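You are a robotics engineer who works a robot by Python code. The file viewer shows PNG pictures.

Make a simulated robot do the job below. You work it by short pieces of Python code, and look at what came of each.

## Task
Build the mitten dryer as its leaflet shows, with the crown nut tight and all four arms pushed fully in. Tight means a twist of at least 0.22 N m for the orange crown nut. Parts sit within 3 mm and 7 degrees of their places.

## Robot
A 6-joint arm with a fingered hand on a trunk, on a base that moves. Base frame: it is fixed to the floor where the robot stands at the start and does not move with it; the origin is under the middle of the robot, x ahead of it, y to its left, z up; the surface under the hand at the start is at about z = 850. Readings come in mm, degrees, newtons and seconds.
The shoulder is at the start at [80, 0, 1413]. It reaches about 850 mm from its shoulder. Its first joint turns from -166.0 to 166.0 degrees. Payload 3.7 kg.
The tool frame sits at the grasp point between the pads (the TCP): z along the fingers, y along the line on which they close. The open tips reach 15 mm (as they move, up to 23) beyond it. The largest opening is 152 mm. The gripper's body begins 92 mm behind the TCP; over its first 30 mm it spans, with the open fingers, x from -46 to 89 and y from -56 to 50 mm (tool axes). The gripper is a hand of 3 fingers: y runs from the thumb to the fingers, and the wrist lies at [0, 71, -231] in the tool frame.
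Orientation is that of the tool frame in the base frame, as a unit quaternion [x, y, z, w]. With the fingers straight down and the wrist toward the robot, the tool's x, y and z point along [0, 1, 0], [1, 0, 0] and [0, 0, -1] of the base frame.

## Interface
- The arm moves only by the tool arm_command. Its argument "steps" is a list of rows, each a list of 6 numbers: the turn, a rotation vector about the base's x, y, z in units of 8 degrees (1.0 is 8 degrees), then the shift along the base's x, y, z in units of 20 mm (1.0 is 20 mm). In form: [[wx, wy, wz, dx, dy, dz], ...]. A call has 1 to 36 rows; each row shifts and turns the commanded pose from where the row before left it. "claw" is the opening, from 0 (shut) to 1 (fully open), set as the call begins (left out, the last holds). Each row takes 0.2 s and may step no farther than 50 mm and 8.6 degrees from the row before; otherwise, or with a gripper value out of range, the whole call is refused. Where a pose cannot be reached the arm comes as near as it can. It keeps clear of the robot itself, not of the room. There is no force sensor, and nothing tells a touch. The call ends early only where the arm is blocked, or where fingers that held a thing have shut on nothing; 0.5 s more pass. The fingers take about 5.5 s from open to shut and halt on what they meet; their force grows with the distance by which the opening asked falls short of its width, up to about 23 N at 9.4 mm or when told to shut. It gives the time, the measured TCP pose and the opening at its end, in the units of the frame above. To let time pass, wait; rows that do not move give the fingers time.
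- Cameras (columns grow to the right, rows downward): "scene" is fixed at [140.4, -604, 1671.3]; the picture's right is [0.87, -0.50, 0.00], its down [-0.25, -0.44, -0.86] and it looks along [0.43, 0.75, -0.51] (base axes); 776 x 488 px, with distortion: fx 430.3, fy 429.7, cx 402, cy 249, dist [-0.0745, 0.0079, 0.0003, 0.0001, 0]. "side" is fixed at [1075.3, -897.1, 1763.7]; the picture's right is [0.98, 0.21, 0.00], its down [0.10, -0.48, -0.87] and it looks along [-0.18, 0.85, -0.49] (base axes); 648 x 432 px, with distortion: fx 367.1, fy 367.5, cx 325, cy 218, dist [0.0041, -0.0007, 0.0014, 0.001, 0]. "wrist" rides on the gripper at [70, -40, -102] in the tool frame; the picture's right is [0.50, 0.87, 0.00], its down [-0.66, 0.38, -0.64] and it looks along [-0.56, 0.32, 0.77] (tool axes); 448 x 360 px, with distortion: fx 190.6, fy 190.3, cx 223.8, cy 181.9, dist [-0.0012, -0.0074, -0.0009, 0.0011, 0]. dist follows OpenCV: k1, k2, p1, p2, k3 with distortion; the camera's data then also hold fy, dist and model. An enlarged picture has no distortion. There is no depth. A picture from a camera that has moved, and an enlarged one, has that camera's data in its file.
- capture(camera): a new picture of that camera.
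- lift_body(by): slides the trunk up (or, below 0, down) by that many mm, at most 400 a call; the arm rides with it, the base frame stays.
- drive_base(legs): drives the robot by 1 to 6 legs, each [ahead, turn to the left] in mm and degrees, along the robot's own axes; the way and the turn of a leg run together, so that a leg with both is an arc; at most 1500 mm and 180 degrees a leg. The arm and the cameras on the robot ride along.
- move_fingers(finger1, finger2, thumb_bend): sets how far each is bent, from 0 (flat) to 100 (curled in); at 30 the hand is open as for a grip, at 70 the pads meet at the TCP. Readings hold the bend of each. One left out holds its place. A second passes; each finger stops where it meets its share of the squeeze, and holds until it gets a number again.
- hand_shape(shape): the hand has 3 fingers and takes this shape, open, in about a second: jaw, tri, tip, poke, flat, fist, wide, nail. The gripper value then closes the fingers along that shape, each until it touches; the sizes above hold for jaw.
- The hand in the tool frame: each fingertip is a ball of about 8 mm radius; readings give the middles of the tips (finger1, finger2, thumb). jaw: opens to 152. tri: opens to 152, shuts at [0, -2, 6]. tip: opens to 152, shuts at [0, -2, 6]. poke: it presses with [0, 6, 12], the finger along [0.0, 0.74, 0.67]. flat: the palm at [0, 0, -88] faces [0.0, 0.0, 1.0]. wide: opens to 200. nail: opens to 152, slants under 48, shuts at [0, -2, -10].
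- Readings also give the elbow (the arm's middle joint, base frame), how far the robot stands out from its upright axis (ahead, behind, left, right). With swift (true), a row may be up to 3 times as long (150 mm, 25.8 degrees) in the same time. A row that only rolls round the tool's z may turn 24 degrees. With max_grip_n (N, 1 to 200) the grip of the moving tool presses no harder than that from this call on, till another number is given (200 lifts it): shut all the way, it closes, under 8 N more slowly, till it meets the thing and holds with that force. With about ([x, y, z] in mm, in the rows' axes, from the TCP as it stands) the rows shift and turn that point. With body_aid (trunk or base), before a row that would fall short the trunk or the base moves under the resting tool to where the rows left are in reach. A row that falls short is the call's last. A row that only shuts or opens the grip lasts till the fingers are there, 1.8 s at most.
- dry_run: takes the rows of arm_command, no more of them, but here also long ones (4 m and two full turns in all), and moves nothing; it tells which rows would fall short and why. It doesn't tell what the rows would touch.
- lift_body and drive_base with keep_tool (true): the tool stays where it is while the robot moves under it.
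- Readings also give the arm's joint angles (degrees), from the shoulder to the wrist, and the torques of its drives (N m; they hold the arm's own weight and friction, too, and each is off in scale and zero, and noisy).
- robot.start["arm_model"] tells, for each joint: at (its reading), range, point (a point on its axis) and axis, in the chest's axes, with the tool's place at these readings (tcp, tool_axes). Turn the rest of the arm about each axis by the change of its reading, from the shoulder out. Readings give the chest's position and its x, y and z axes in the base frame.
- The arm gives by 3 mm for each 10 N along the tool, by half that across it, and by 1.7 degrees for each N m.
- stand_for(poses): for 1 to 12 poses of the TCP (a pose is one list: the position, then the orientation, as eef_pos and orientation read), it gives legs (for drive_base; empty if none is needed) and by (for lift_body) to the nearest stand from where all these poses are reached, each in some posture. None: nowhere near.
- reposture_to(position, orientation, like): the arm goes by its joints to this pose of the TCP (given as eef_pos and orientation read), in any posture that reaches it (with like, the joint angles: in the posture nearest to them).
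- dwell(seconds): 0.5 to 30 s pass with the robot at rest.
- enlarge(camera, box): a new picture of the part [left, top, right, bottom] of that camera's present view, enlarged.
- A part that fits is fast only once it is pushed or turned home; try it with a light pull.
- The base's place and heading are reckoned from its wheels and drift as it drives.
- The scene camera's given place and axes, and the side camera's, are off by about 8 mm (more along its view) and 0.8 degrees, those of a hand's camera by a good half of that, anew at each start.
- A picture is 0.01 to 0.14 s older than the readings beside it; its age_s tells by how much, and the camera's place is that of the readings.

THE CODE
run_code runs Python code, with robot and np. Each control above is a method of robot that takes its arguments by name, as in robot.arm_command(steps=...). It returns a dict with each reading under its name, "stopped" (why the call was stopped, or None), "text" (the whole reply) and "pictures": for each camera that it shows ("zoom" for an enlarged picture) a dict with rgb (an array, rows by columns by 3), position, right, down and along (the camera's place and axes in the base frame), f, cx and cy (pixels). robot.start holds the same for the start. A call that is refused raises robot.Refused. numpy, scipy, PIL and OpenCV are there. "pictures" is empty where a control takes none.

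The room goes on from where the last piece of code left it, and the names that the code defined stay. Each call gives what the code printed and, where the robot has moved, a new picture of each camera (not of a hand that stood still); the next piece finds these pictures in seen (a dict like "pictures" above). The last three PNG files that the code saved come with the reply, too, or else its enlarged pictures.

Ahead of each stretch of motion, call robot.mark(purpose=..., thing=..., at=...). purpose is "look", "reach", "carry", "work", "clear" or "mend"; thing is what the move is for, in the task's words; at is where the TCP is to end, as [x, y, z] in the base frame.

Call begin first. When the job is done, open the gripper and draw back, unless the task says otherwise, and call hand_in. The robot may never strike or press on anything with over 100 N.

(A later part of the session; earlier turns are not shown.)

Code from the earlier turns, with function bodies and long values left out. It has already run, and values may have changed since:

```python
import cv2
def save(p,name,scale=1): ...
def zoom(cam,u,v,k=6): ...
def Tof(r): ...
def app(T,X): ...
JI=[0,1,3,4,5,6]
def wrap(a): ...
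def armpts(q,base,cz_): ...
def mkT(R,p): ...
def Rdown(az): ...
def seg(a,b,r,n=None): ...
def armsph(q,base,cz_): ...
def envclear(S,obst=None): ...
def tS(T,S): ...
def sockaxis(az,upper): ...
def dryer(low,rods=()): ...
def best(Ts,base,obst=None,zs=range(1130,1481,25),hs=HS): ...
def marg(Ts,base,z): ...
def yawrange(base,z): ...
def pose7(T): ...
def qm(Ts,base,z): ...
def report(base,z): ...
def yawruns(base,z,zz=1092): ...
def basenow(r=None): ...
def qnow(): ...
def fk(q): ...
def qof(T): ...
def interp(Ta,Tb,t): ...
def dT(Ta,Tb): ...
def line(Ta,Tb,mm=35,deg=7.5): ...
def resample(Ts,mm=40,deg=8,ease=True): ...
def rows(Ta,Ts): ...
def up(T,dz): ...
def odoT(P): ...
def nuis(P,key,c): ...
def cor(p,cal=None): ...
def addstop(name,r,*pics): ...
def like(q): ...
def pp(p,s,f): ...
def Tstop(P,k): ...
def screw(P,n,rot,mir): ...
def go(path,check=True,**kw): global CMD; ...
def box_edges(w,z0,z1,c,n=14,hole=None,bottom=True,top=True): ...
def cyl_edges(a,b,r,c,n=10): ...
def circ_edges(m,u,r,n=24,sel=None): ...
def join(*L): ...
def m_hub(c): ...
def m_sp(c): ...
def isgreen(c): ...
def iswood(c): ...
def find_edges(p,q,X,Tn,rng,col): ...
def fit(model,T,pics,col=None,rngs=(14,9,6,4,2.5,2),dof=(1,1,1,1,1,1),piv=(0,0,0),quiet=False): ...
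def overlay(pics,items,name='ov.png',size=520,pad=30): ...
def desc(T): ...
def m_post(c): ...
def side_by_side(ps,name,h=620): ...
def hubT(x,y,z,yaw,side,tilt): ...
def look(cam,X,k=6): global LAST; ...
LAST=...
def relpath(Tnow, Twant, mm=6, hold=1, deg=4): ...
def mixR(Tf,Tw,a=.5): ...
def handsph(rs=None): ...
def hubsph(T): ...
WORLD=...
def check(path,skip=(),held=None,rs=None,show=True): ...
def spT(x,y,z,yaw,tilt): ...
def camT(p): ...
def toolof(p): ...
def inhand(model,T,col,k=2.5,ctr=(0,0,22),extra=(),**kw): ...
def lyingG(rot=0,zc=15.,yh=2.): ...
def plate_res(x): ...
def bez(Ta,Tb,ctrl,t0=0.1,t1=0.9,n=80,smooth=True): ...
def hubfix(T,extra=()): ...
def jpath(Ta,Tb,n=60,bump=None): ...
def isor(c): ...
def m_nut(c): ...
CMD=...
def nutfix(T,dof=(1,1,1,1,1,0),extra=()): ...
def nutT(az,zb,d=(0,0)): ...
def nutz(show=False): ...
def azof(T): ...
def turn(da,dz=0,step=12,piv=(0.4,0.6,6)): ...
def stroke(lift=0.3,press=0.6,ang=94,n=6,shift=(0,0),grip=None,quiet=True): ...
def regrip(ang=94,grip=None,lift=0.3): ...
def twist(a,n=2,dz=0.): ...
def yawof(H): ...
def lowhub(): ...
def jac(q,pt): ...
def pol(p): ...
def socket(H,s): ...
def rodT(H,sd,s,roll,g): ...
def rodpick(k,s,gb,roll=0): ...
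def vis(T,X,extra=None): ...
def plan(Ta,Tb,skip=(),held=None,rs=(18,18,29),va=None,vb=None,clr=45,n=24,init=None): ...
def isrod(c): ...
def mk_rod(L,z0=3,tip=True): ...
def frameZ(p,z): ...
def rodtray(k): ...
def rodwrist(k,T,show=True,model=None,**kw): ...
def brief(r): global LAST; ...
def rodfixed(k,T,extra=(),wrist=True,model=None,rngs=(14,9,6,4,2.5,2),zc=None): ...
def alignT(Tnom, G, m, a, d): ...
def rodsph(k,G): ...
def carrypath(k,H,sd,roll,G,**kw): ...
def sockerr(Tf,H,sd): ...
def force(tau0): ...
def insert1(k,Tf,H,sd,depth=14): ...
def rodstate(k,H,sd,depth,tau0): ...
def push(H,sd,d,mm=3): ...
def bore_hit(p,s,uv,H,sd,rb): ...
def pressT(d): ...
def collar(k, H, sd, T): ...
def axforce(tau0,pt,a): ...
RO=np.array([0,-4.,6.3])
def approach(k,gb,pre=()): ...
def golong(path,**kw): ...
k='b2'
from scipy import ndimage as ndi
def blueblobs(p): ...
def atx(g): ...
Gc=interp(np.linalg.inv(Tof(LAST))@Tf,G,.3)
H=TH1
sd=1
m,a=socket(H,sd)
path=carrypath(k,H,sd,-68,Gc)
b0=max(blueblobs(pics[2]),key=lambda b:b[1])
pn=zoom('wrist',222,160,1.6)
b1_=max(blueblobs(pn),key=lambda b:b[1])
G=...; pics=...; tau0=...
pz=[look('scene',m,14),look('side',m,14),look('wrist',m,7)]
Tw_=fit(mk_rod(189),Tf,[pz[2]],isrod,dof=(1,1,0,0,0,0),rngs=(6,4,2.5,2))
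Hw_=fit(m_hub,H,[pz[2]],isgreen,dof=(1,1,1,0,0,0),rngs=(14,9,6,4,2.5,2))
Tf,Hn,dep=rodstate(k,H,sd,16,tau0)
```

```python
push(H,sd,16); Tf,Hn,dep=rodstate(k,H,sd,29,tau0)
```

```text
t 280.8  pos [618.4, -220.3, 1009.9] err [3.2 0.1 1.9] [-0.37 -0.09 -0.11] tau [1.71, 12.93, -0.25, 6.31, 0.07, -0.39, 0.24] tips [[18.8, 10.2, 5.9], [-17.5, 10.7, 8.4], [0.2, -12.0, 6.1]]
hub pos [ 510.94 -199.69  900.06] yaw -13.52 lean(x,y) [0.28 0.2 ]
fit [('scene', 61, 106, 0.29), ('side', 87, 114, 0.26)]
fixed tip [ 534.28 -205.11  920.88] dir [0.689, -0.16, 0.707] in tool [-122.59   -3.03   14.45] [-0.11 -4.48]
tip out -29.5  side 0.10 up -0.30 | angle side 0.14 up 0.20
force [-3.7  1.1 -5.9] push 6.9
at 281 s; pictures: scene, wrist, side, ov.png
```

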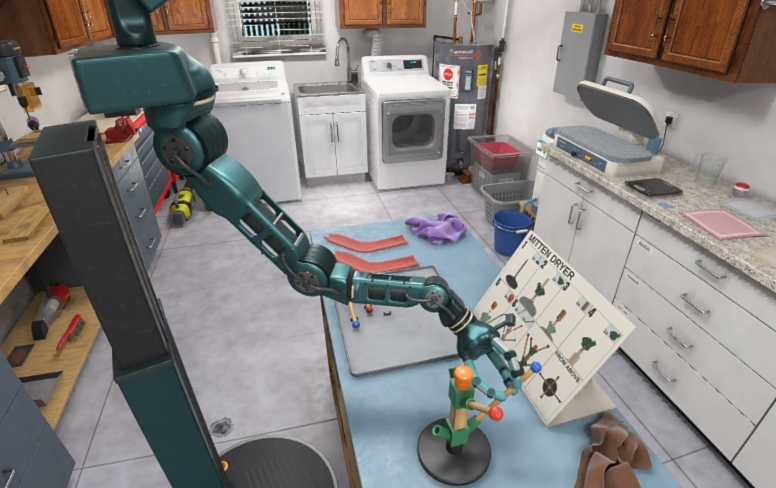

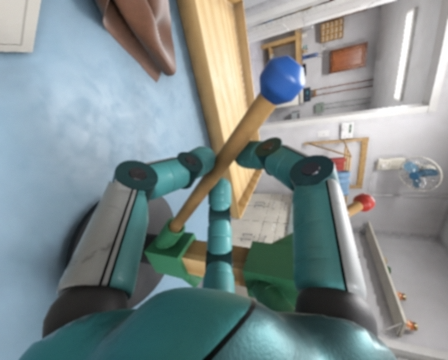

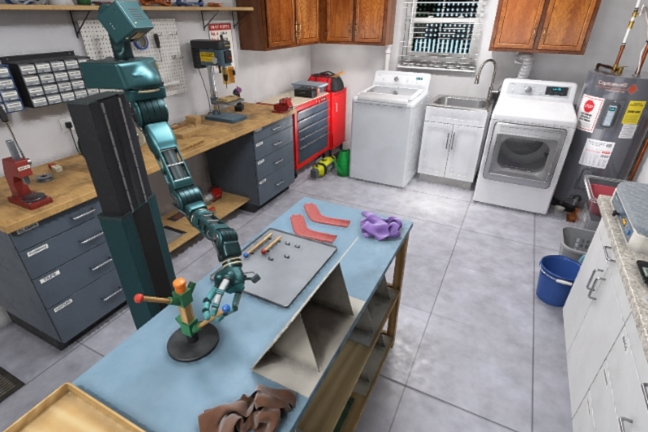

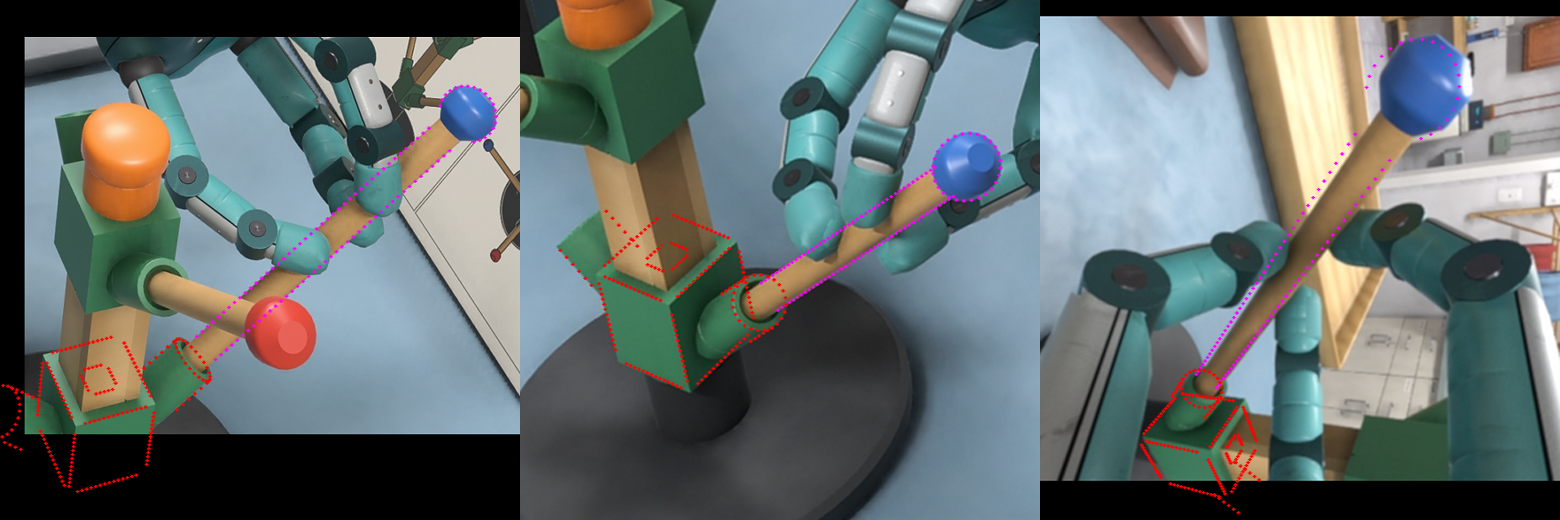

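```python
print('gravity in tool',CMD[:3,:3].T@[0,0,-1])
WORLD[k]=rodsph(k,Tf);TB2=Tf.copy()
RO[2]=7.3
pre=[up(CMD,dy*CMD[:3,1]-dz*CMD[:3,2]+da*a) for dy,dz,da in ((3,1,2),(5,8,4),(6,20,7),(6,36,12))]
Tg=rodpick('r1',-1,58);Tp=up(Tg,np.array([0,0,40])+3*Tg[:3,1])
path=pre+resample(plan(pre[-1],Tp),mm=46,deg=8.3)+[up(Tg,np.array([0,0,dz])+dy*Tg[:3,1]) for dz,dy in ((25,3),(12,3),(3,2.5),(0,1),(0,-1.2))]
check(path,rs=(20,20,31));print(len(path),np.array([T[:3,3] for T in path]).round().astype(int).tolist())
print(np.abs(np.array(rows(CMD,path))).max(0), np.linalg.norm(np.array(rows(CMD,path))[:,:3],axis=1).max()*8)
```

```text
gravity in tool [-0.68 -0.66  0.32]
[(39, -1, 'b2'), (41, 2, 'b2'), (43, 9, 'b2'), (46, 22, 'b2'), (46, 26, 'b2'), (46, 33, 'hub2'), (45, 37, 'hub2'), (44, 43, 'hub2'), (43, 49, 'hub2'), (42, 58, 'hub2'), (41, 67, 'hub2'), (40, 78, 'hub2'), (39, 91, 'hub2'), (38, 98, 'env'), (37, 90, 'env'), (37, 82, 'env'), (36, 76, 'env'), (36, 72, 'env'), (36, 69, 'env'), (37, 68, 'env'), (37, 69, 'env'), (38, 71, 'env'), (40, 75, 'env'), (41, 80, 'env'), (39, 86, 'env'), (38, 94, 'env'), (37, 96, 'b1'), (36, 91, 'b1'), (35, 85, 'r1'), (35, 77, 'r1'), (35, 68, 'r1'), (35, 59, 'r1'), (35, 52, 'r1'), (36, 46, 'r1'), (38, 42, 'r1'), (37, 39, 'r1'), (32, 35, 'r1'), (29, 31, 'r1'), (27, 29, 'r1'), (28, 16, 'r1'), (29, 6, 'r1'), (30, 1, 'r1'), (30, -1, 'r1'), (30, -3, 'r1')]
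44 [[614, -220, 1012], [614, -215, 1017], [616, -204, 1023], [620, -189, 1032], [621, -183, 1031], [622, -171, 1029], [624, -156, 1027], [625, -140, 1025], [626, -125, 1023], [627, -108, 1021], [627, -91, 1019], [628, -74, 1017], [629, -56, 1014], [630, -38, 1012], [631, -19, 1010], [632, 1, 1007], [633, 20, 1004], [634, 39, 1002], [634, 58, 999], [635, 77, 995], [635, 96, 992], [634, 114, 989], [634, 132, 985], [632, 149, 982], [631, 166, 979], [629, 182, 975], [626, 198, 972], [623, 214, 968], [619, 229, 965], [615, 244, 962], [610, 258, 958], [606, 273, 954], [601, 286, 950], [595, 300, 945], [590, 313, 939], [584, 326, 933], [579, 339, 925], [574, 348, 919], [572, 353, 915], [572, 353, 900], [572, 353, 887], [572, 353, 878], [573, 352, 875], [576, 352, 875]]
[0.6  0.54 0.79 0.29 0.97 0.75] 8.179515063993037
at 281 s; pictures: none, as the robot has not moved
```

```python
robot.mark(purpose='clear',thing='first blue arm',at=[float(v) for v in path[7][:3,3]])
r=robot.move_fingers(thumb_bend=58);brief(r)
go(path[:8])
TB2,Hn,dep=rodstate('b2',H,sd,29,None);WORLD['b2']=rodsph('b2',TB2)
import shutil;shutil.copy('ov.png','ov1.png')
k='r1'
Tr,_=rodfixed(k,rodtray(k));print(rodtray(k)[:3,3])
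assert dep>28 and np.linalg.norm(app(Tr,[0,0,70])-app(rodtray(k),[0,0,70]))<3
robot.mark(purpose='reach',thing='second red arm',at=[float(v) for v in path[-1][:3,3]])
go(path[8:])
G,Tw,p=rodwrist(k,rodtray(k),False,rngs=(9,6,4,2.5,2)); Tf,pics=rodfixed(k,rodtray(k))
print(atx(G),atx(np.linalg.inv(Tof(LAST))@Tf),atx(np.linalg.inv(CMD)@Tf))
```

```text
t 281.8  pos [614.9, -220.2, 1007.6] err [-0.3  0.2 -0.4] [-0.14 -0.14 -0.2 ] tau [0.55, 16.63, -1.34, 8.71, -0.26, 0.81, -0.03] tips [[15.8, 8.3, 4.9], [-16.1, 8.9, 7.2], [-0.3, -33.7, 6.2]]
t 284.1  pos [625.4, -140.5, 1024.6] err [ 0.4 -0.1 -0.7] [ 0.09 -0.2   0.05] tau [-0.17, 13.36, -0.79, 8.71, -0.56, 0.76, 0.01] tips [[15.8, 8.3, 4.9], [-14.9, 8.5, 6.2], [0.3, -33.0, 5.8]]
hub pos [ 510.96 -199.7   900.1 ] yaw -13.46 lean(x,y) [0.22 0.22]
fit [('scene', 87, 106, 0.16), ('side', 107, 114, 0.24)]
fixed tip [ 534.01 -204.89  921.75] dir [0.711, -0.168, 0.683] in tool [-140.36  -30.57   52.21] [15.98 14.11]
tip out -29.2  side 0.22 up 0.48 | angle side -0.04 up -1.76
fit [('scene', 35, 108, 0.27), ('side', 105, 105, 0.23)]
fixed tip [597.2  425.37 866.95] dir [-0.262, -0.965, 0.0] in tool [ -24.72 -250.16 -533.12] [19.7 49.7]
[598.5  424.35 867.43]
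t 291.6  pos [575.5, 350.6, 874.5] err [-0.1 -1.  -0.2] [ 0.2   0.3  -0.16] tau [1.59, 10.89, -0.5, 8.89, -0.66, 0.82, -0.01] tips [[15.8, 8.3, 4.9], [-15.2, 9.3, 7.4], [0.3, -33.0, 5.8]]
fit [('wrist', 84, 102, 0.18)]
in tool: tip [-75.65  -4.     7.36] dir [-0.74 -1.63] at x=0 [ 0.   -4.98  5.2 ]
fit [('scene', 79, 108, 0.24), ('side', 76, 105, 0.25)]
fixed tip [599.15 424.78 867.36] dir [-0.263, -0.965, -0.0] in tool [-77.75  -4.08   6.84] [-0.33 -0.13]
[[-18.0, -4.7, 5.7], [0.0, -5.0, 5.2], [18.0, -5.2, 4.7]] [[-18.0, -3.2, 7.2], [0.0, -3.3, 7.1], [18.0, -3.4, 7.1]] [[-18.0, -3.4, 7.4], [0.0, -3.5, 7.4], [18.0, -3.5, 7.4]]
at 292 s; pictures: scene, wrist, side, ov1.png, ov.png
```

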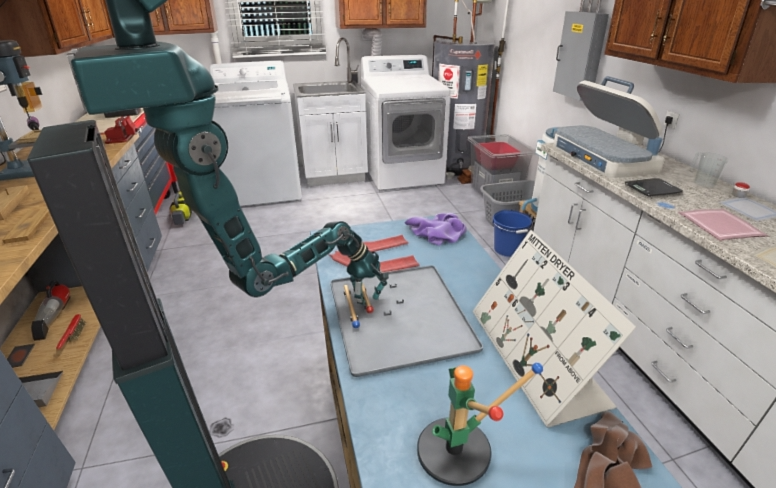

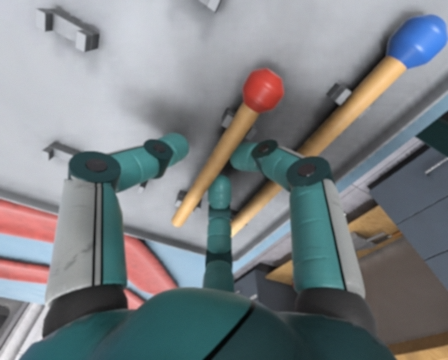

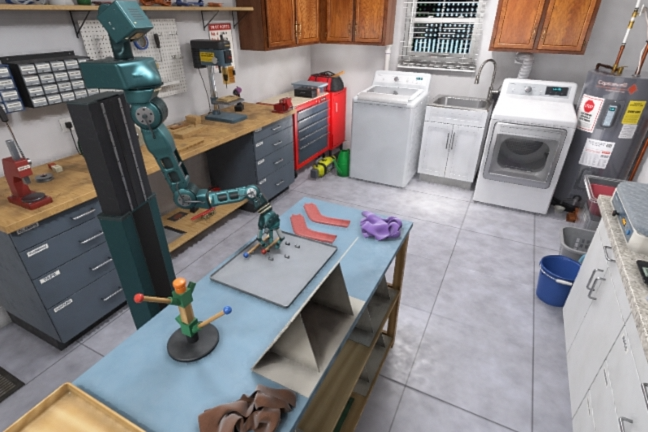

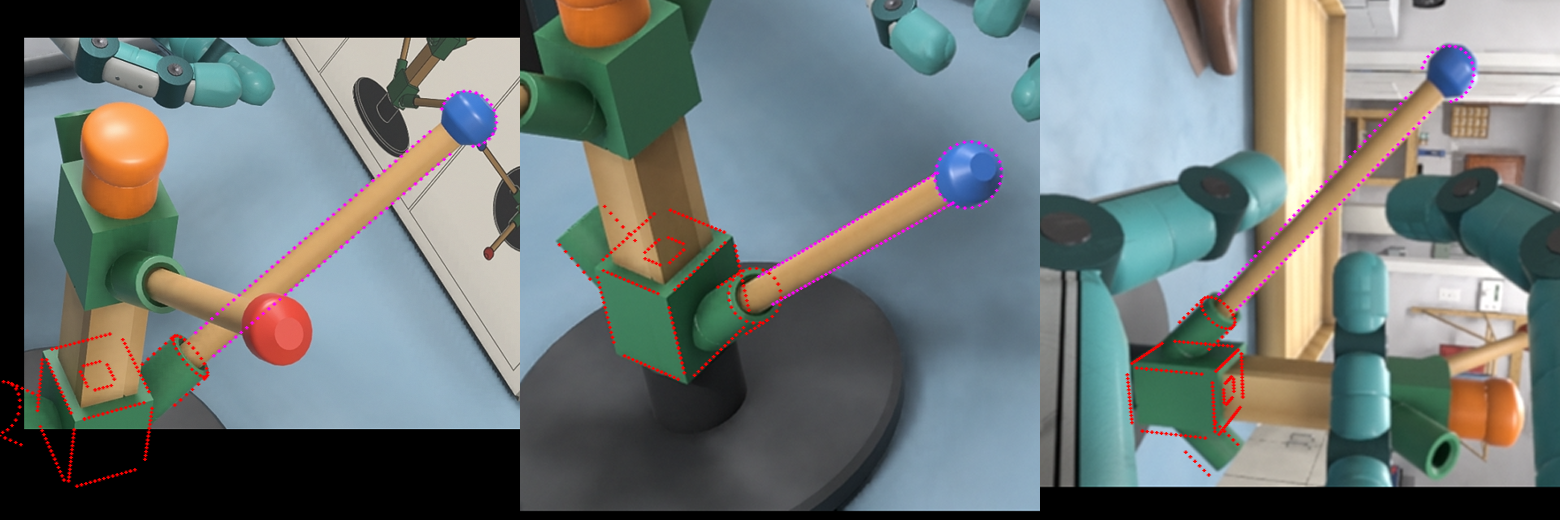

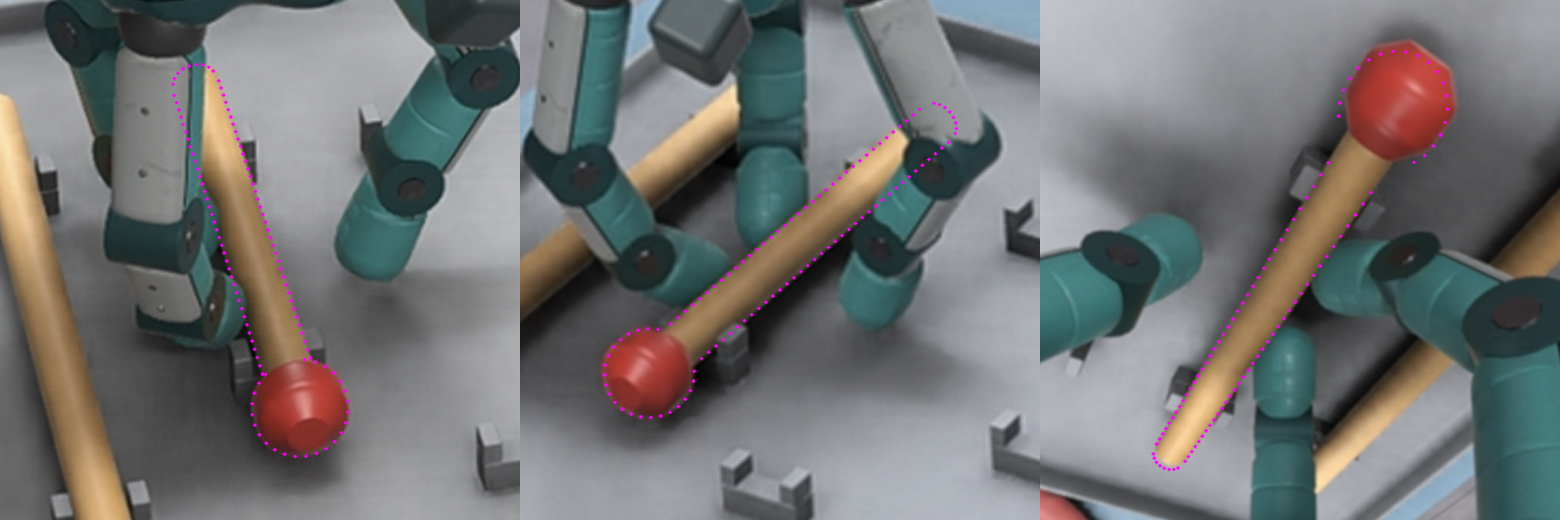

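```python
_,TH2=nutz();H=TH2;sd=1;m,a=socket(H,sd)
r=robot.move_fingers(thumb_bend=68.8);brief(r)
robot.mark(purpose='carry',thing='second red arm',at=[float(v) for v in rodT(TH2,1,-1,-110,84)[:3,3]])
go([CMD,up(CMD,2),up(CMD,6),up(CMD,12)])
G0=np.linalg.inv(up(CMD,-12))@Tf;G0[1,3]+=2.2
G,Tw,p=rodwrist(k,Tof(LAST)@G0,False,rngs=(9,6,4,2.5,2)); Tf,pics=rodfixed(k,Tof(LAST)@G0)
print(atx(G),atx(np.linalg.inv(Tof(LAST))@Tf),atx(np.linalg.inv(CMD)@Tf))
```

```text
nut [ 510.94 -200.01 1061.17] gap -0.07 | hub pos [ 511.19 -200.03 1015.71] yaw 74.22 lean(x,y) [-0.18  0.3 ]
t 292.6  pos [575.4, 351.9, 874.5] err [-0.2  0.3 -0.2] [ 0.11  0.23 -0.16] tau [0.64, 10.24, -0.13, 8.3, -0.45, 0.6, 0.12] tips [[15.8, 8.3, 4.9], [-16.2, 9.1, 7.1], [0.1, -15.5, 7.6]]
t 293.9  pos [576.2, 352.6, 886.0] err [ 0.6  1.  -0.7] [ 0.11  0.23 -0.16] tau [0.2, 9.63, -0.63, 7.38, -0.41, 0.45, 0.02] tips [[16.9, 10.4, 5.6], [-16.2, 9.1, 7.1], [-0.3, -15.0, 8.1]]
fit [('wrist', 80, 102, 0.25)]
in tool: tip [-75.69  -4.32   6.56] dir [ 0.36 -0.26] at x=0 [ 0.   -3.84  6.22]
fit [('scene', 72, 107, 0.27), ('side', 54, 103, 0.24)]
fixed tip [601.02 425.45 881.16] dir [-0.279, -0.96, -0.017] in tool [-77.25  -4.76   5.59] [0.66 0.8 ]
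[[-18.0, -4.0, 6.3], [0.0, -3.8, 6.2], [18.0, -3.7, 6.1]] [[-18.0, -3.7, 5.8], [0.0, -3.5, 6.1], [18.0, -3.3, 6.4]] [[-18.0, -4.1, 6.6], [0.0, -3.8, 6.9], [18.0, -3.5, 7.2]]
at 294 s; pictures: scene, wrist, side, ov.png
```

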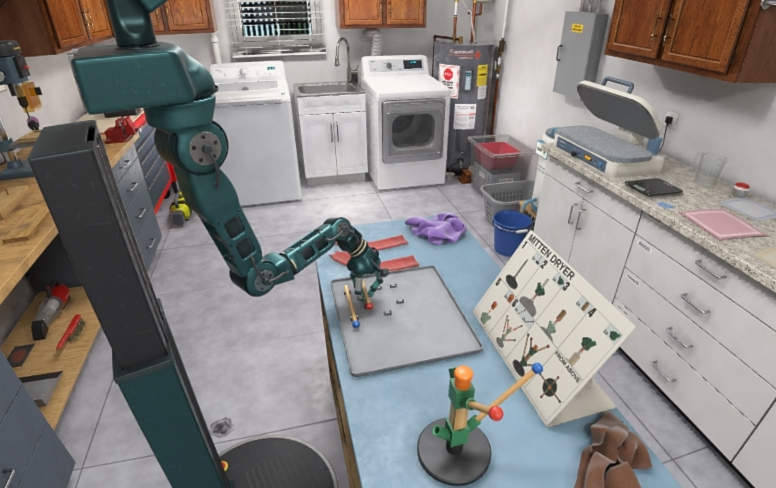

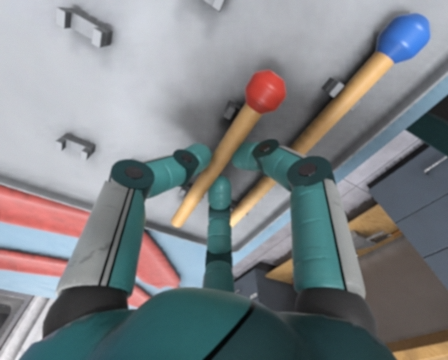

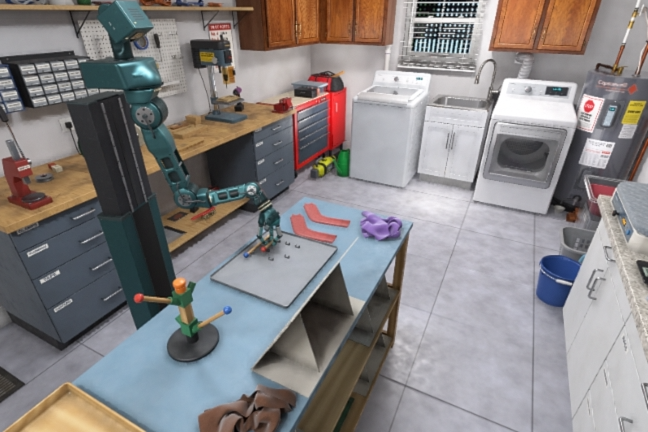

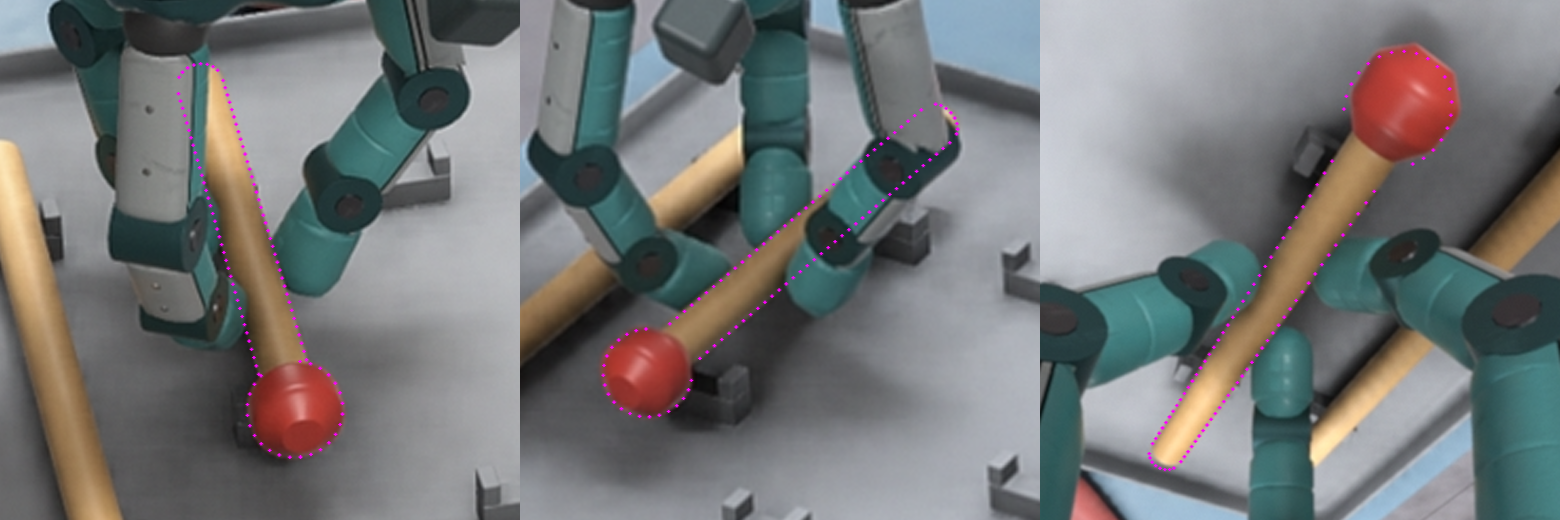

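```python
Gw0=G; Gc=interp(np.linalg.inv(CMD)@Tf,G,.4);pw0=pics[2]
for roll in (-80,-90,-100,-105,-110,-115,-120,-130):
    Tn_=rodT(H,sd,-1,roll,80);q=qof(alignT(Tn_,Gc,m,a,0))[0]
    print(roll,[check([alignT(Tn_,Gc,m,a,d)],skip=[k],show=False)[0] for d in (30,7,-33)], None if q is None else np.round(q))
path=carrypath(k,H,sd,-110,Gc)
print([app(T@Gc,[0,0,0]).round().astype(int).tolist() for T in path])
print([app(T@Gc,[0,0,134]).round().astype(int).tolist() for T in path])
```

```text
-80 [(6, 56, 'nut'), (7, 37, 'nut'), (9, 12, 'nut')] [  75.   19.   92.   61. -108.  -20.]
-90 [(17, 61, 'nut'), (18, 43, 'nut'), (20, 12, 'hub2')] [ 75.  13.  95.  64. -97. -22.]
-100 [(30, 63, 'hub2'), (30, 44, 'hub2'), (31, 12, 'hub2')] [ 74.   7.  96.  67. -84. -25.]
-105 [(37, 63, 'hub2'), (37, 44, 'hub2'), (37, 12, 'hub2')] [ 72.   4.  96.  70. -78. -28.]
-110 [(44, 63, 'hub2'), (44, 44, 'hub2'), (43, 12, 'hub2')] [ 71.   2.  96.  72. -71. -31.]
-115 [(45, 63, 'hub2'), (51, 44, 'hub2'), (50, 12, 'hub2')] [ 69.   0.  94.  76. -64. -35.]
-120 [(47, 63, 'hub2'), (52, 44, 'hub2'), (54, 12, 'hub2')] [ 66.  -1.  93.  81. -57. -39.]
-130 [(35, 63, 'hub2'), (38, 44, 'hub2'), (43, 12, 'hub2')] [ 60.  -2.  87.  95. -44. -53.]
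[(28, 31, 'b1'), (29, 38, 'b1'), (30, 44, 'b1'), (32, 46, 'b1'), (35, 47, 'b1'), (37, 48, 'b1'), (40, 50, 'b1'), (40, 54, 'b1'), (39, 60, 'b1'), (38, 67, 'b1'), (38, 76, 'b1'), (37, 87, 'b1'), (36, 99, 'b1'), (36, 112, 'b1'), (36, 117, 'env'), (35, 120, 'env'), (35, 125, 'env'), (35, 131, 'env'), (35, 139, 'env'), (36, 148, 'env'), (36, 143, 'hub2'), (37, 133, 'hub2'), (37, 111, 'hub2'), (38, 90, 'hub2'), (39, 71, 'hub2'), (41, 52, 'hub2'), (42, 36, 'hub2'), (44, 25, 'hub2'), (44, 21, 'hub2'), (44, 11, 'hub2'), (44, 3, 'hub2'), (44, -1, 'hub2'), (44, -2, 'hub2')]
33 [[576, 351, 901], [579, 342, 907], [582, 330, 916], [585, 317, 924], [588, 304, 932], [590, 291, 941], [592, 278, 949], [593, 264, 958], [594, 251, 967], [595, 237, 977], [595, 224, 986], [595, 209, 996], [594, 195, 1006], [594, 180, 1016], [593, 165, 1027], [591, 149, 1037], [589, 132, 1047], [586, 115, 1057], [583, 98, 1066], [580, 80, 1075], [576, 61, 1084], [571, 42, 1092], [566, 23, 1099], [561, 3, 1106], [555, -17, 1112], [550, -38, 1119], [543, -59, 1125], [539, -74, 1131], [536, -83, 1134], [534, -89, 1127], [533, -95, 1121], [532, -98, 1118], [532, -98, 1118]]
[[601, 424, 896], [609, 413, 908], [619, 397, 923], [628, 380, 938], [637, 360, 953], [644, 340, 967], [650, 318, 981], [654, 296, 994], [657, 273, 1006], [659, 249, 1017], [660, 225, 1028], [659, 200, 1038], [657, 176, 1048], [654, 151, 1056], [649, 126, 1063], [643, 102, 1070], [636, 78, 1075], [628, 54, 1079], [619, 31, 1082], [610, 9, 1084], [600, -12, 1085], [590, -33, 1085], [579, -52, 1084], [569, -71, 1082], [558, -88, 1081], [548, -104, 1079], [539, -120, 1078], [532, -131, 1078], [529, -136, 1079], [527, -143, 1072], [525, -149, 1066], [525, -151, 1063], [525, -152, 1062]]
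[[564, 295, 894], [563, 288, 896], [561, 279, 898], [560, 271, 901], [558, 263, 905], [557, 256, 910], [556, 249, 915], [555, 243, 921], [554, 237, 928], [554, 232, 936], [555, 226, 945], [556, 220, 955], [557, 213, 967], [559, 206, 979], [561, 197, 992], [563, 188, 1005], [565, 177, 1020], [566, 164, 1034], [568, 151, 1049], [569, 135, 1064], [570, 118, 1079], [570, 100, 1093], [569, 79, 1107], [568, 58, 1120], [566, 35, 1133], [563, 11, 1146], [560, -14, 1159], [556, -34, 1168], [554, -45, 1173], [552, -52, 1166], [551, -57, 1160], [550, -60, 1158], [550, -60, 1157]]
at 294 s; pictures: none, as the robot has not moved
```

```python
def redblobs(p):
    a_=p['rgb'].astype(float);mm=(a_[...,0]>a_[...,1]*1.9)&(a_[...,0]>a_[...,2]*1.9)&(a_[...,0]>60)
    mm=ndi.binary_fill_holes(ndi.binary_opening(mm,iterations=2));l,n=ndi.label(mm)
    return [(np.round(ndi.center_of_mass(l==i)[::-1],1).tolist(),int((l==i).sum())) for i in range(1,n+1) if (l==i).sum()>150]
print(robot.dry_run(steps=rows(CMD,path[:36]))['text'])
go(path[:7])
b0=max(redblobs(pw0),key=lambda b:b[1]);pn=zoom('wrist',222,160,1.6);b1_=min(redblobs(pn),key=lambda b:np.linalg.norm(np.array(b[0])-b0[0]));print(b0,b1_)
if np.linalg.norm(np.array(b0[0])-b1_[0])<3 and abs(b1_[1]/b0[1]-1)<.05:
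    golong(path[7:])
    Tf,pics=rodfixed(k,Tof(LAST)@Gc,extra=[(m_hub,H)],zc=45); sockerr(Tf,H,sd); tau0=np.array(LAST['joint torques'])[JI]
    G,Tw,p=rodwrist(k,Tof(LAST)@G,False,rngs=(9,6,4,2.5,2));print(atx(G))
    pz=[look('scene',m,14),look('side',m,14),look('wrist',m,5)]
    save(np.hstack([cv2.resize(p['rgb'],(int(p['rgb'].shape[1]*400/p['rgb'].shape[0]),400)) for p in pz]),'a.png')
```

```text
every row is in reach
fingertips at the last pose, as now bent (base frame): [[534.0, -94.0, 1137.0], [530.0, -118.0, 1114.0], [546.0, -94.0, 1109.0]]
t 295.8  pos [594.2, 277.5, 949.7] err [ 2.4 -0.1  0.3] [ 0.22  0.05 -0.17] tau [0.26, 8.83, -1.19, 6.67, 0.27, 0.37, 0.04] tips [[16.6, 10.0, 6.9], [-16.2, 9.1, 7.1], [0.8, -13.6, 7.8]]
([292.4, 71.7], 3173) ([293.7, 72.5], 3039)
t 301.2  pos [531.7, -99.5, 1116.9] err [ 0.  -1.2 -0.7] [ 0.14 -0.21  0.11] tau [0.16, 8.61, -0.68, 7.84, 1.31, 0.15, -0.05] tips [[16.6, 10.0, 6.9], [-16.2, 9.1, 7.1], [0.8, -13.6, 7.8]]
fit [('scene', 49, 102, 0.2), ('side', 85, 102, 0.24)]
fixed tip [ 522.55 -151.35 1062.11] dir [0.201, 0.672, 0.713] in tool [-76.56  -4.5    3.15] [0.76 1.45]
tip out 7.0  side 2.10 up -0.42 | angle side -0.80 up 0.74
fit [('wrist', 63, 102, 0.32)]
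in tool: tip [-75.26  -3.51   4.74] dir [1.16 3.46] at x=0 [ 0.   -1.98  9.3 ]
[[-18.0, -2.3, 8.2], [0.0, -2.0, 9.3], [18.0, -1.6, 10.4]]
at 301 s; pictures: scene, wrist, side, ov.png, a.png
```

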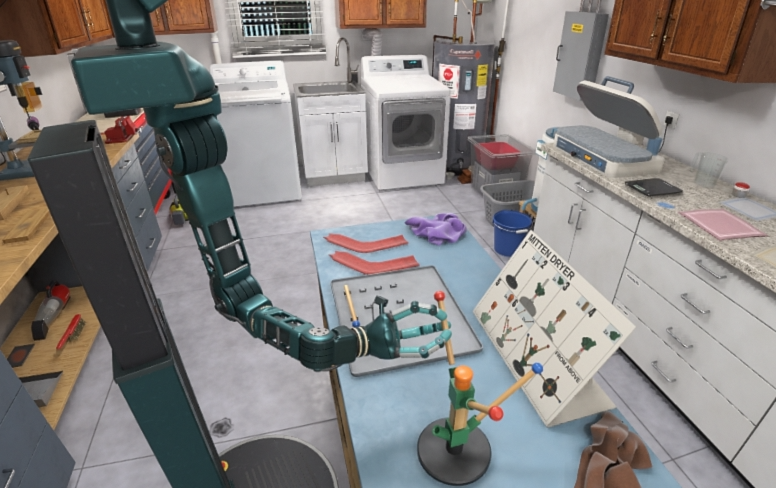

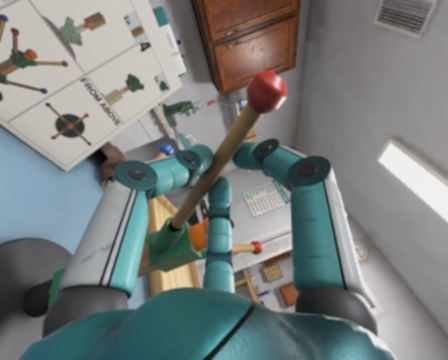

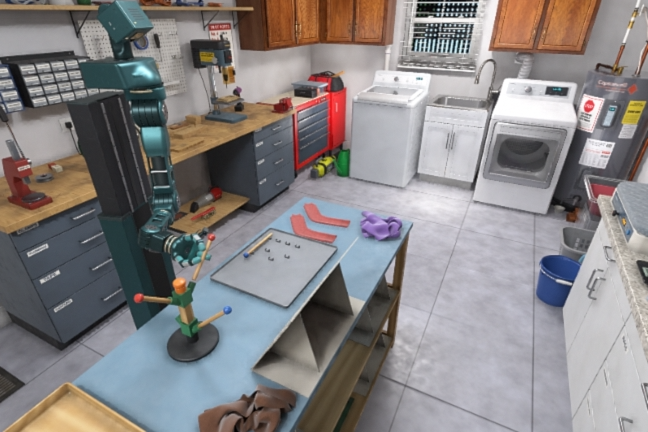

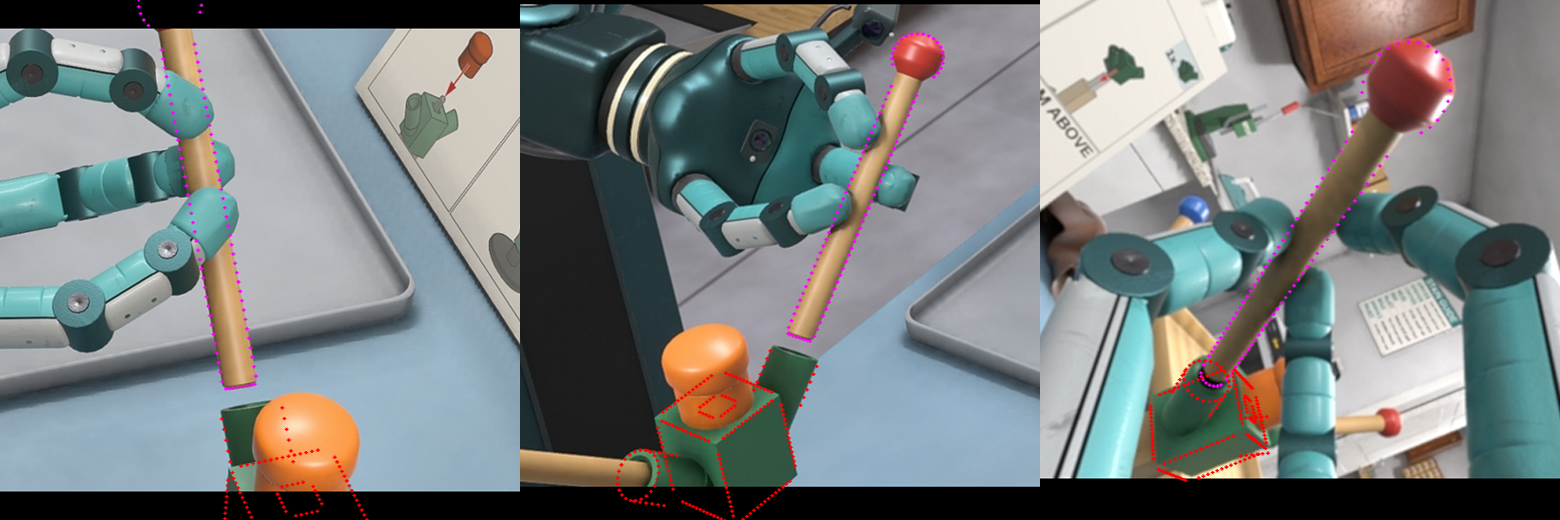

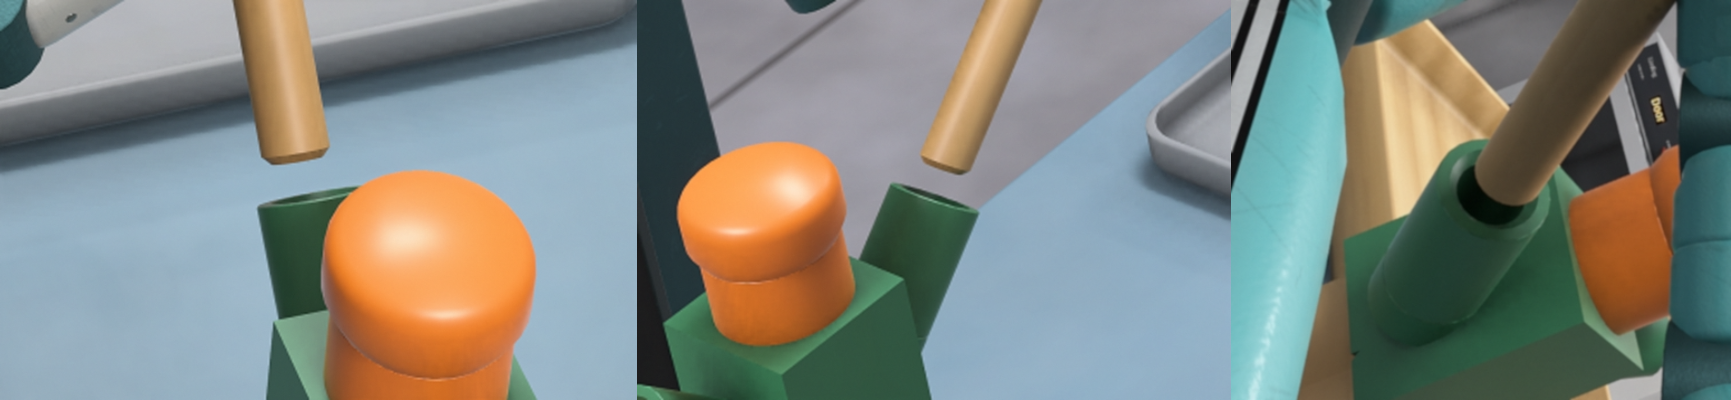

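```python
Tf,pics=rodfixed(k,Tf,extra=[(m_hub,H)],zc=66); sockerr(Tf,H,sd)
robot.mark(purpose='work',thing='second red arm',at=[float(v) for v in CMD[:3,3]-38*a])
insert1(k,Tf,H,sd,16); Tf,Hn,dep=rodstate(k,H,sd,16,tau0)
```

```text
fit [('scene', 68, 102, 0.18), ('side', 85, 102, 0.21)]
fixed tip [ 522.53 -151.46 1062.17] dir [0.201, 0.672, 0.712] in tool [-76.61  -4.39   3.2 ] [0.69 1.42]
tip out 6.9  side 2.09 up -0.30 | angle side -0.80 up 0.67
t 303.3  pos [528.0, -113.1, 1099.5] err [-0.4  0.8 -1.5] [0.43 0.07 0.03] tau [0.31, 9.42, -0.62, 7.74, 1.24, -0.06, -0.06] tips [[16.6, 10.0, 6.9], [-15.2, 9.5, 7.2], [0.8, -13.6, 7.8]]
hub pos [ 511.26 -200.04 1015.56] yaw 74.18 lean(x,y) [-0.39  0.31]
fit [('scene', 50, 82, 0.25), ('side', 67, 82, 0.24)]
fixed tip [ 519.85 -168.11 1045.91] dir [0.197, 0.686, 0.701] in tool [-76.83  -3.01   2.75] [0.33 1.46]
tip out -16.3  side 0.20 up 0.01 | angle side -0.47 up -0.32
force [ 0.8 -0.3  0.1] push -0.0
at 303 s; pictures: scene, wrist, side, ov.png
```

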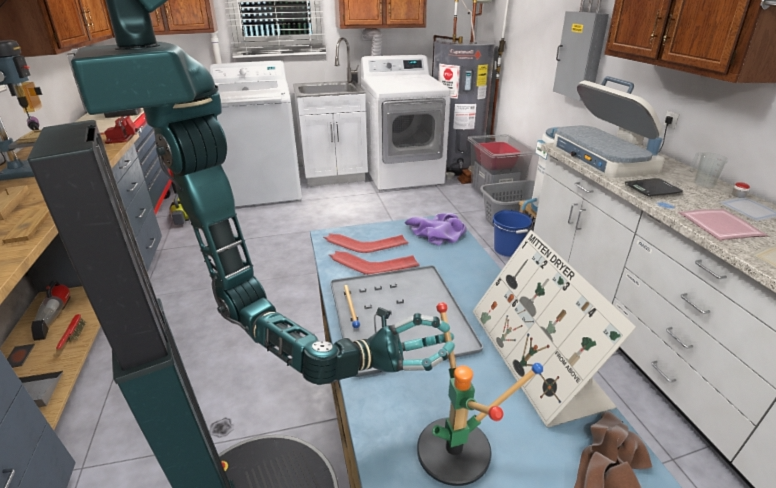

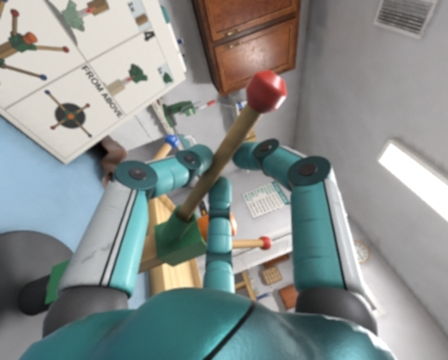

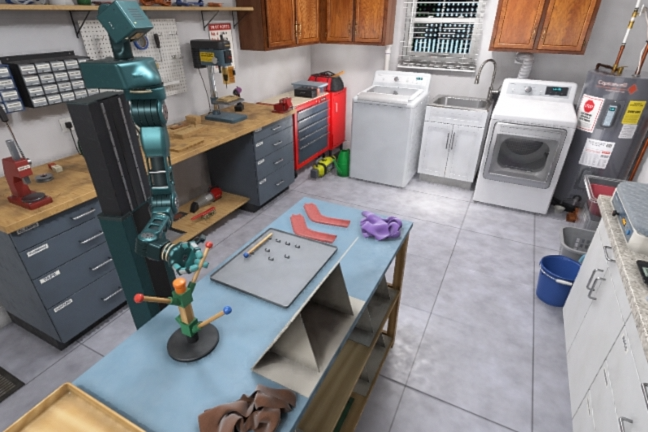

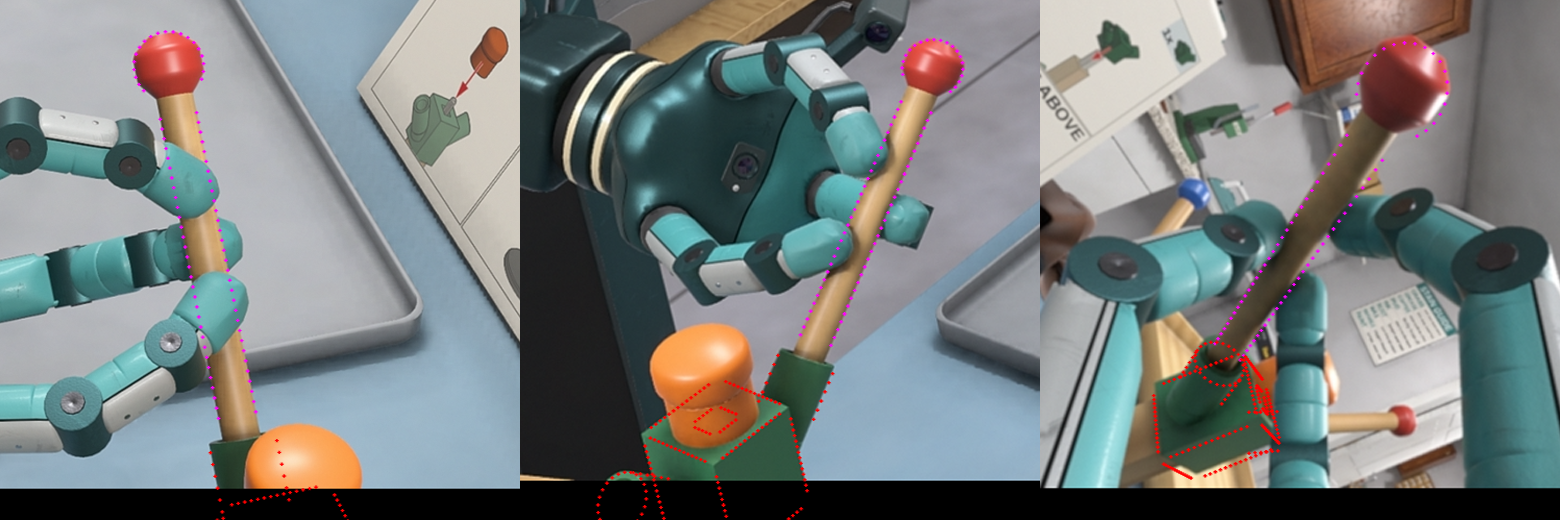

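```python
push(H,sd,15.5); Tf,Hn,dep=rodstate(k,H,sd,29,tau0)
```

```text
t 305.0  pos [526.3, -123.7, 1090.1] err [0.9 0.8 0. ] [ 0.11 -0.04  0.17] tau [2.12, 8.96, -0.73, 6.71, 0.46, 0.44, 0.34] tips [[16.6, 10.0, 6.9], [-16.2, 9.2, 7.2], [0.8, -13.6, 7.8]]
hub pos [ 511.22 -199.94 1015.57] yaw 74.34 lean(x,y) [-0.37  0.22]
fit [('scene', 40, 74, 0.23), ('side', 60, 74, 0.06)]
fixed tip [ 517.3  -176.89 1036.58] dir [0.186, 0.685, 0.704] in tool [-76.93  -4.84   3.  ] [0.79 1.24]
tip out -29.5  side 0.21 up -0.14 | angle side 0.05 up -0.13
force [-1.1 -3.  -2.8] push 4.3
at 305 s; pictures: scene, wrist, side, ov.png
```

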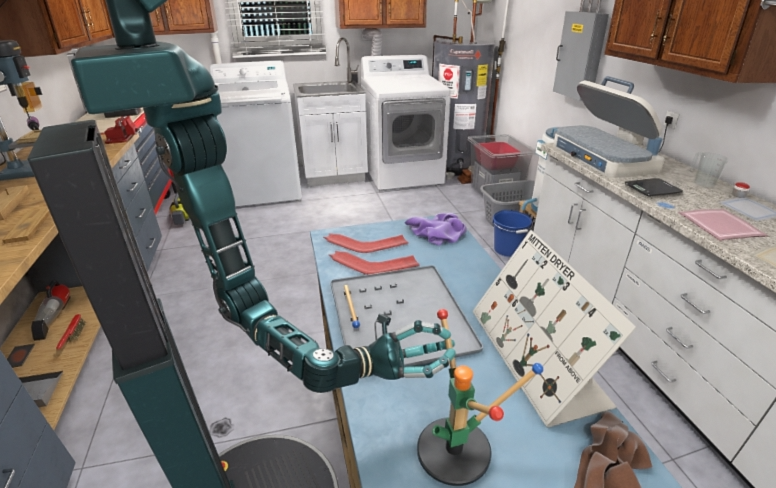

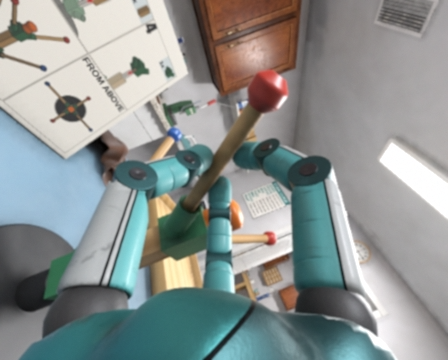

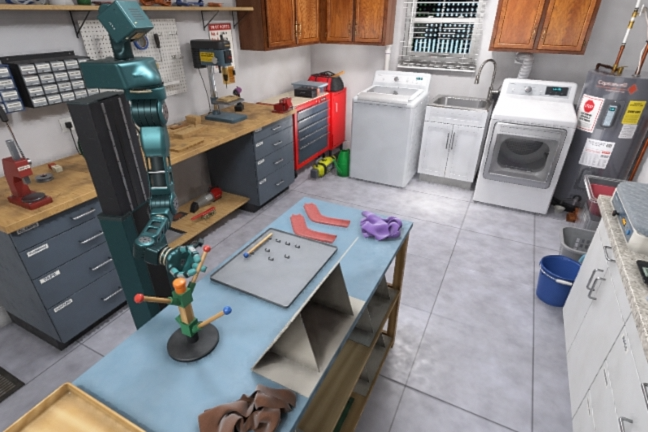

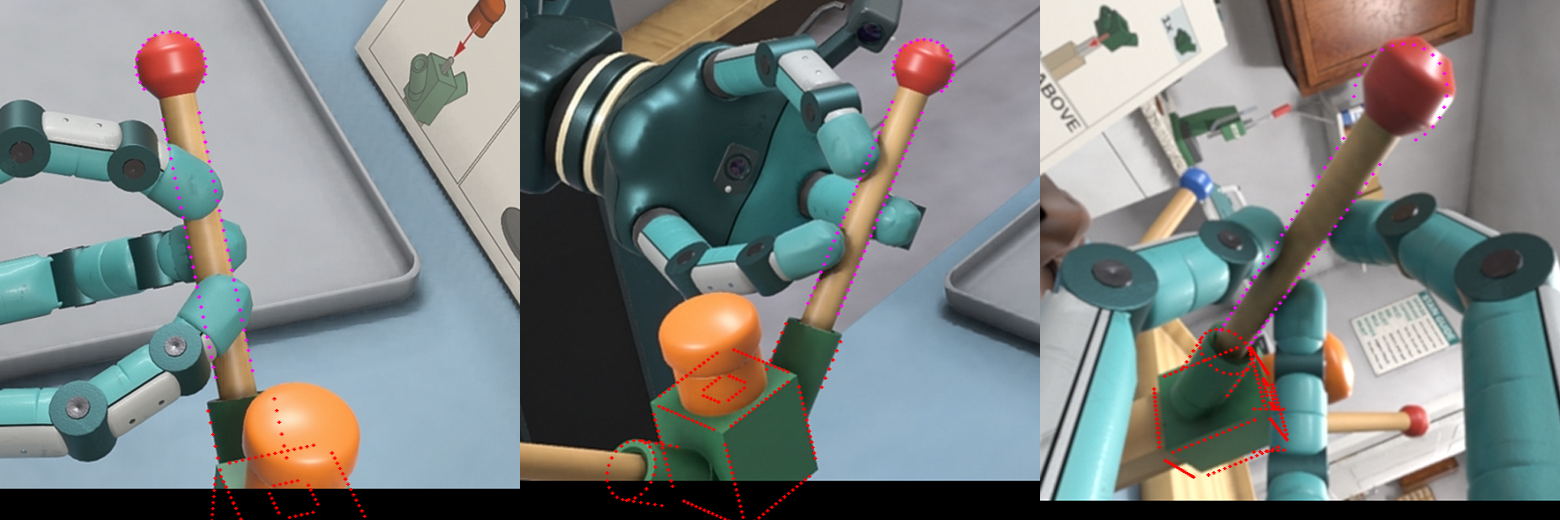

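```python
print('gravity in tool',CMD[:3,:3].T@[0,0,-1])
WORLD[k]=rodsph(k,Tf);TR1=Tf.copy()
TH1=lowhub();m1,a1=socket(TH1,-1)
for gb in (72,80):
    Gx=np.linalg.inv(rodpick('b1',-1,gb))@rodtray('b1')
    for roll in (-110,-90,-70,50,60,70,80,90,100):
        Tn_=rodT(TH1,-1,-1,roll,80);q=qof(alignT(Tn_,Gx,m1,a1,0))[0]
        print(gb,roll,[check([alignT(Tn_,Gx,m1,a1,d)],skip=['b1'],show=False,rs=(20,20,33))[0] for d in (30,7,-33)], None if q is None else np.round(q),Tn_[:3,2].round(2))
```

```text
gravity in tool [-0.69 -0.68 -0.26]
    low pos [ 510.96 -199.79  900.15] yaw -13.42 lean(x,y) [0.11 0.18]
72 -110 [(-99, 85, 'hub2'), (-99, 72, 'hub2'), (-99, 43, 'hub1')] None [0.45 0.86 0.24]
72 -90 [(-99, 70, 'hub2'), (-99, 55, 'hub2'), (-99, 41, 'hub2')] None [ 0.23  0.97 -0.  ]
72 -70 [(-99, 23, 'r2'), (-99, 15, 'r2'), (-99, 15, 'r2')] None [-0.02  0.97 -0.24]
Traceback (most recent call last):
  File "code105", line 7, in <module>
    Tn_=rodT(TH1,-1,-1,roll,80);q=qof(alignT(Tn_,Gx,m1,a1,0))[0]
                                  ~~~^^^^^^^^^^^^^^^^^^^^^^^^
  File "code16", line 13, in qof
    s=ik(T,*basenow());return s[0] if s else (None,-99)
  File "code10", line 17, in ik
    q=np.array([q0,q1,q2,wrap(-aa),-bb,wrap(-cc)])
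ValueError: setting an array element with a sequence. The requested array has an inhomogeneous shape after 1 dimensions. The detected shape was (6,) + inhomogeneous part.
at 305 s; pictures: 738_zoom.png, 739_zoom.png
```

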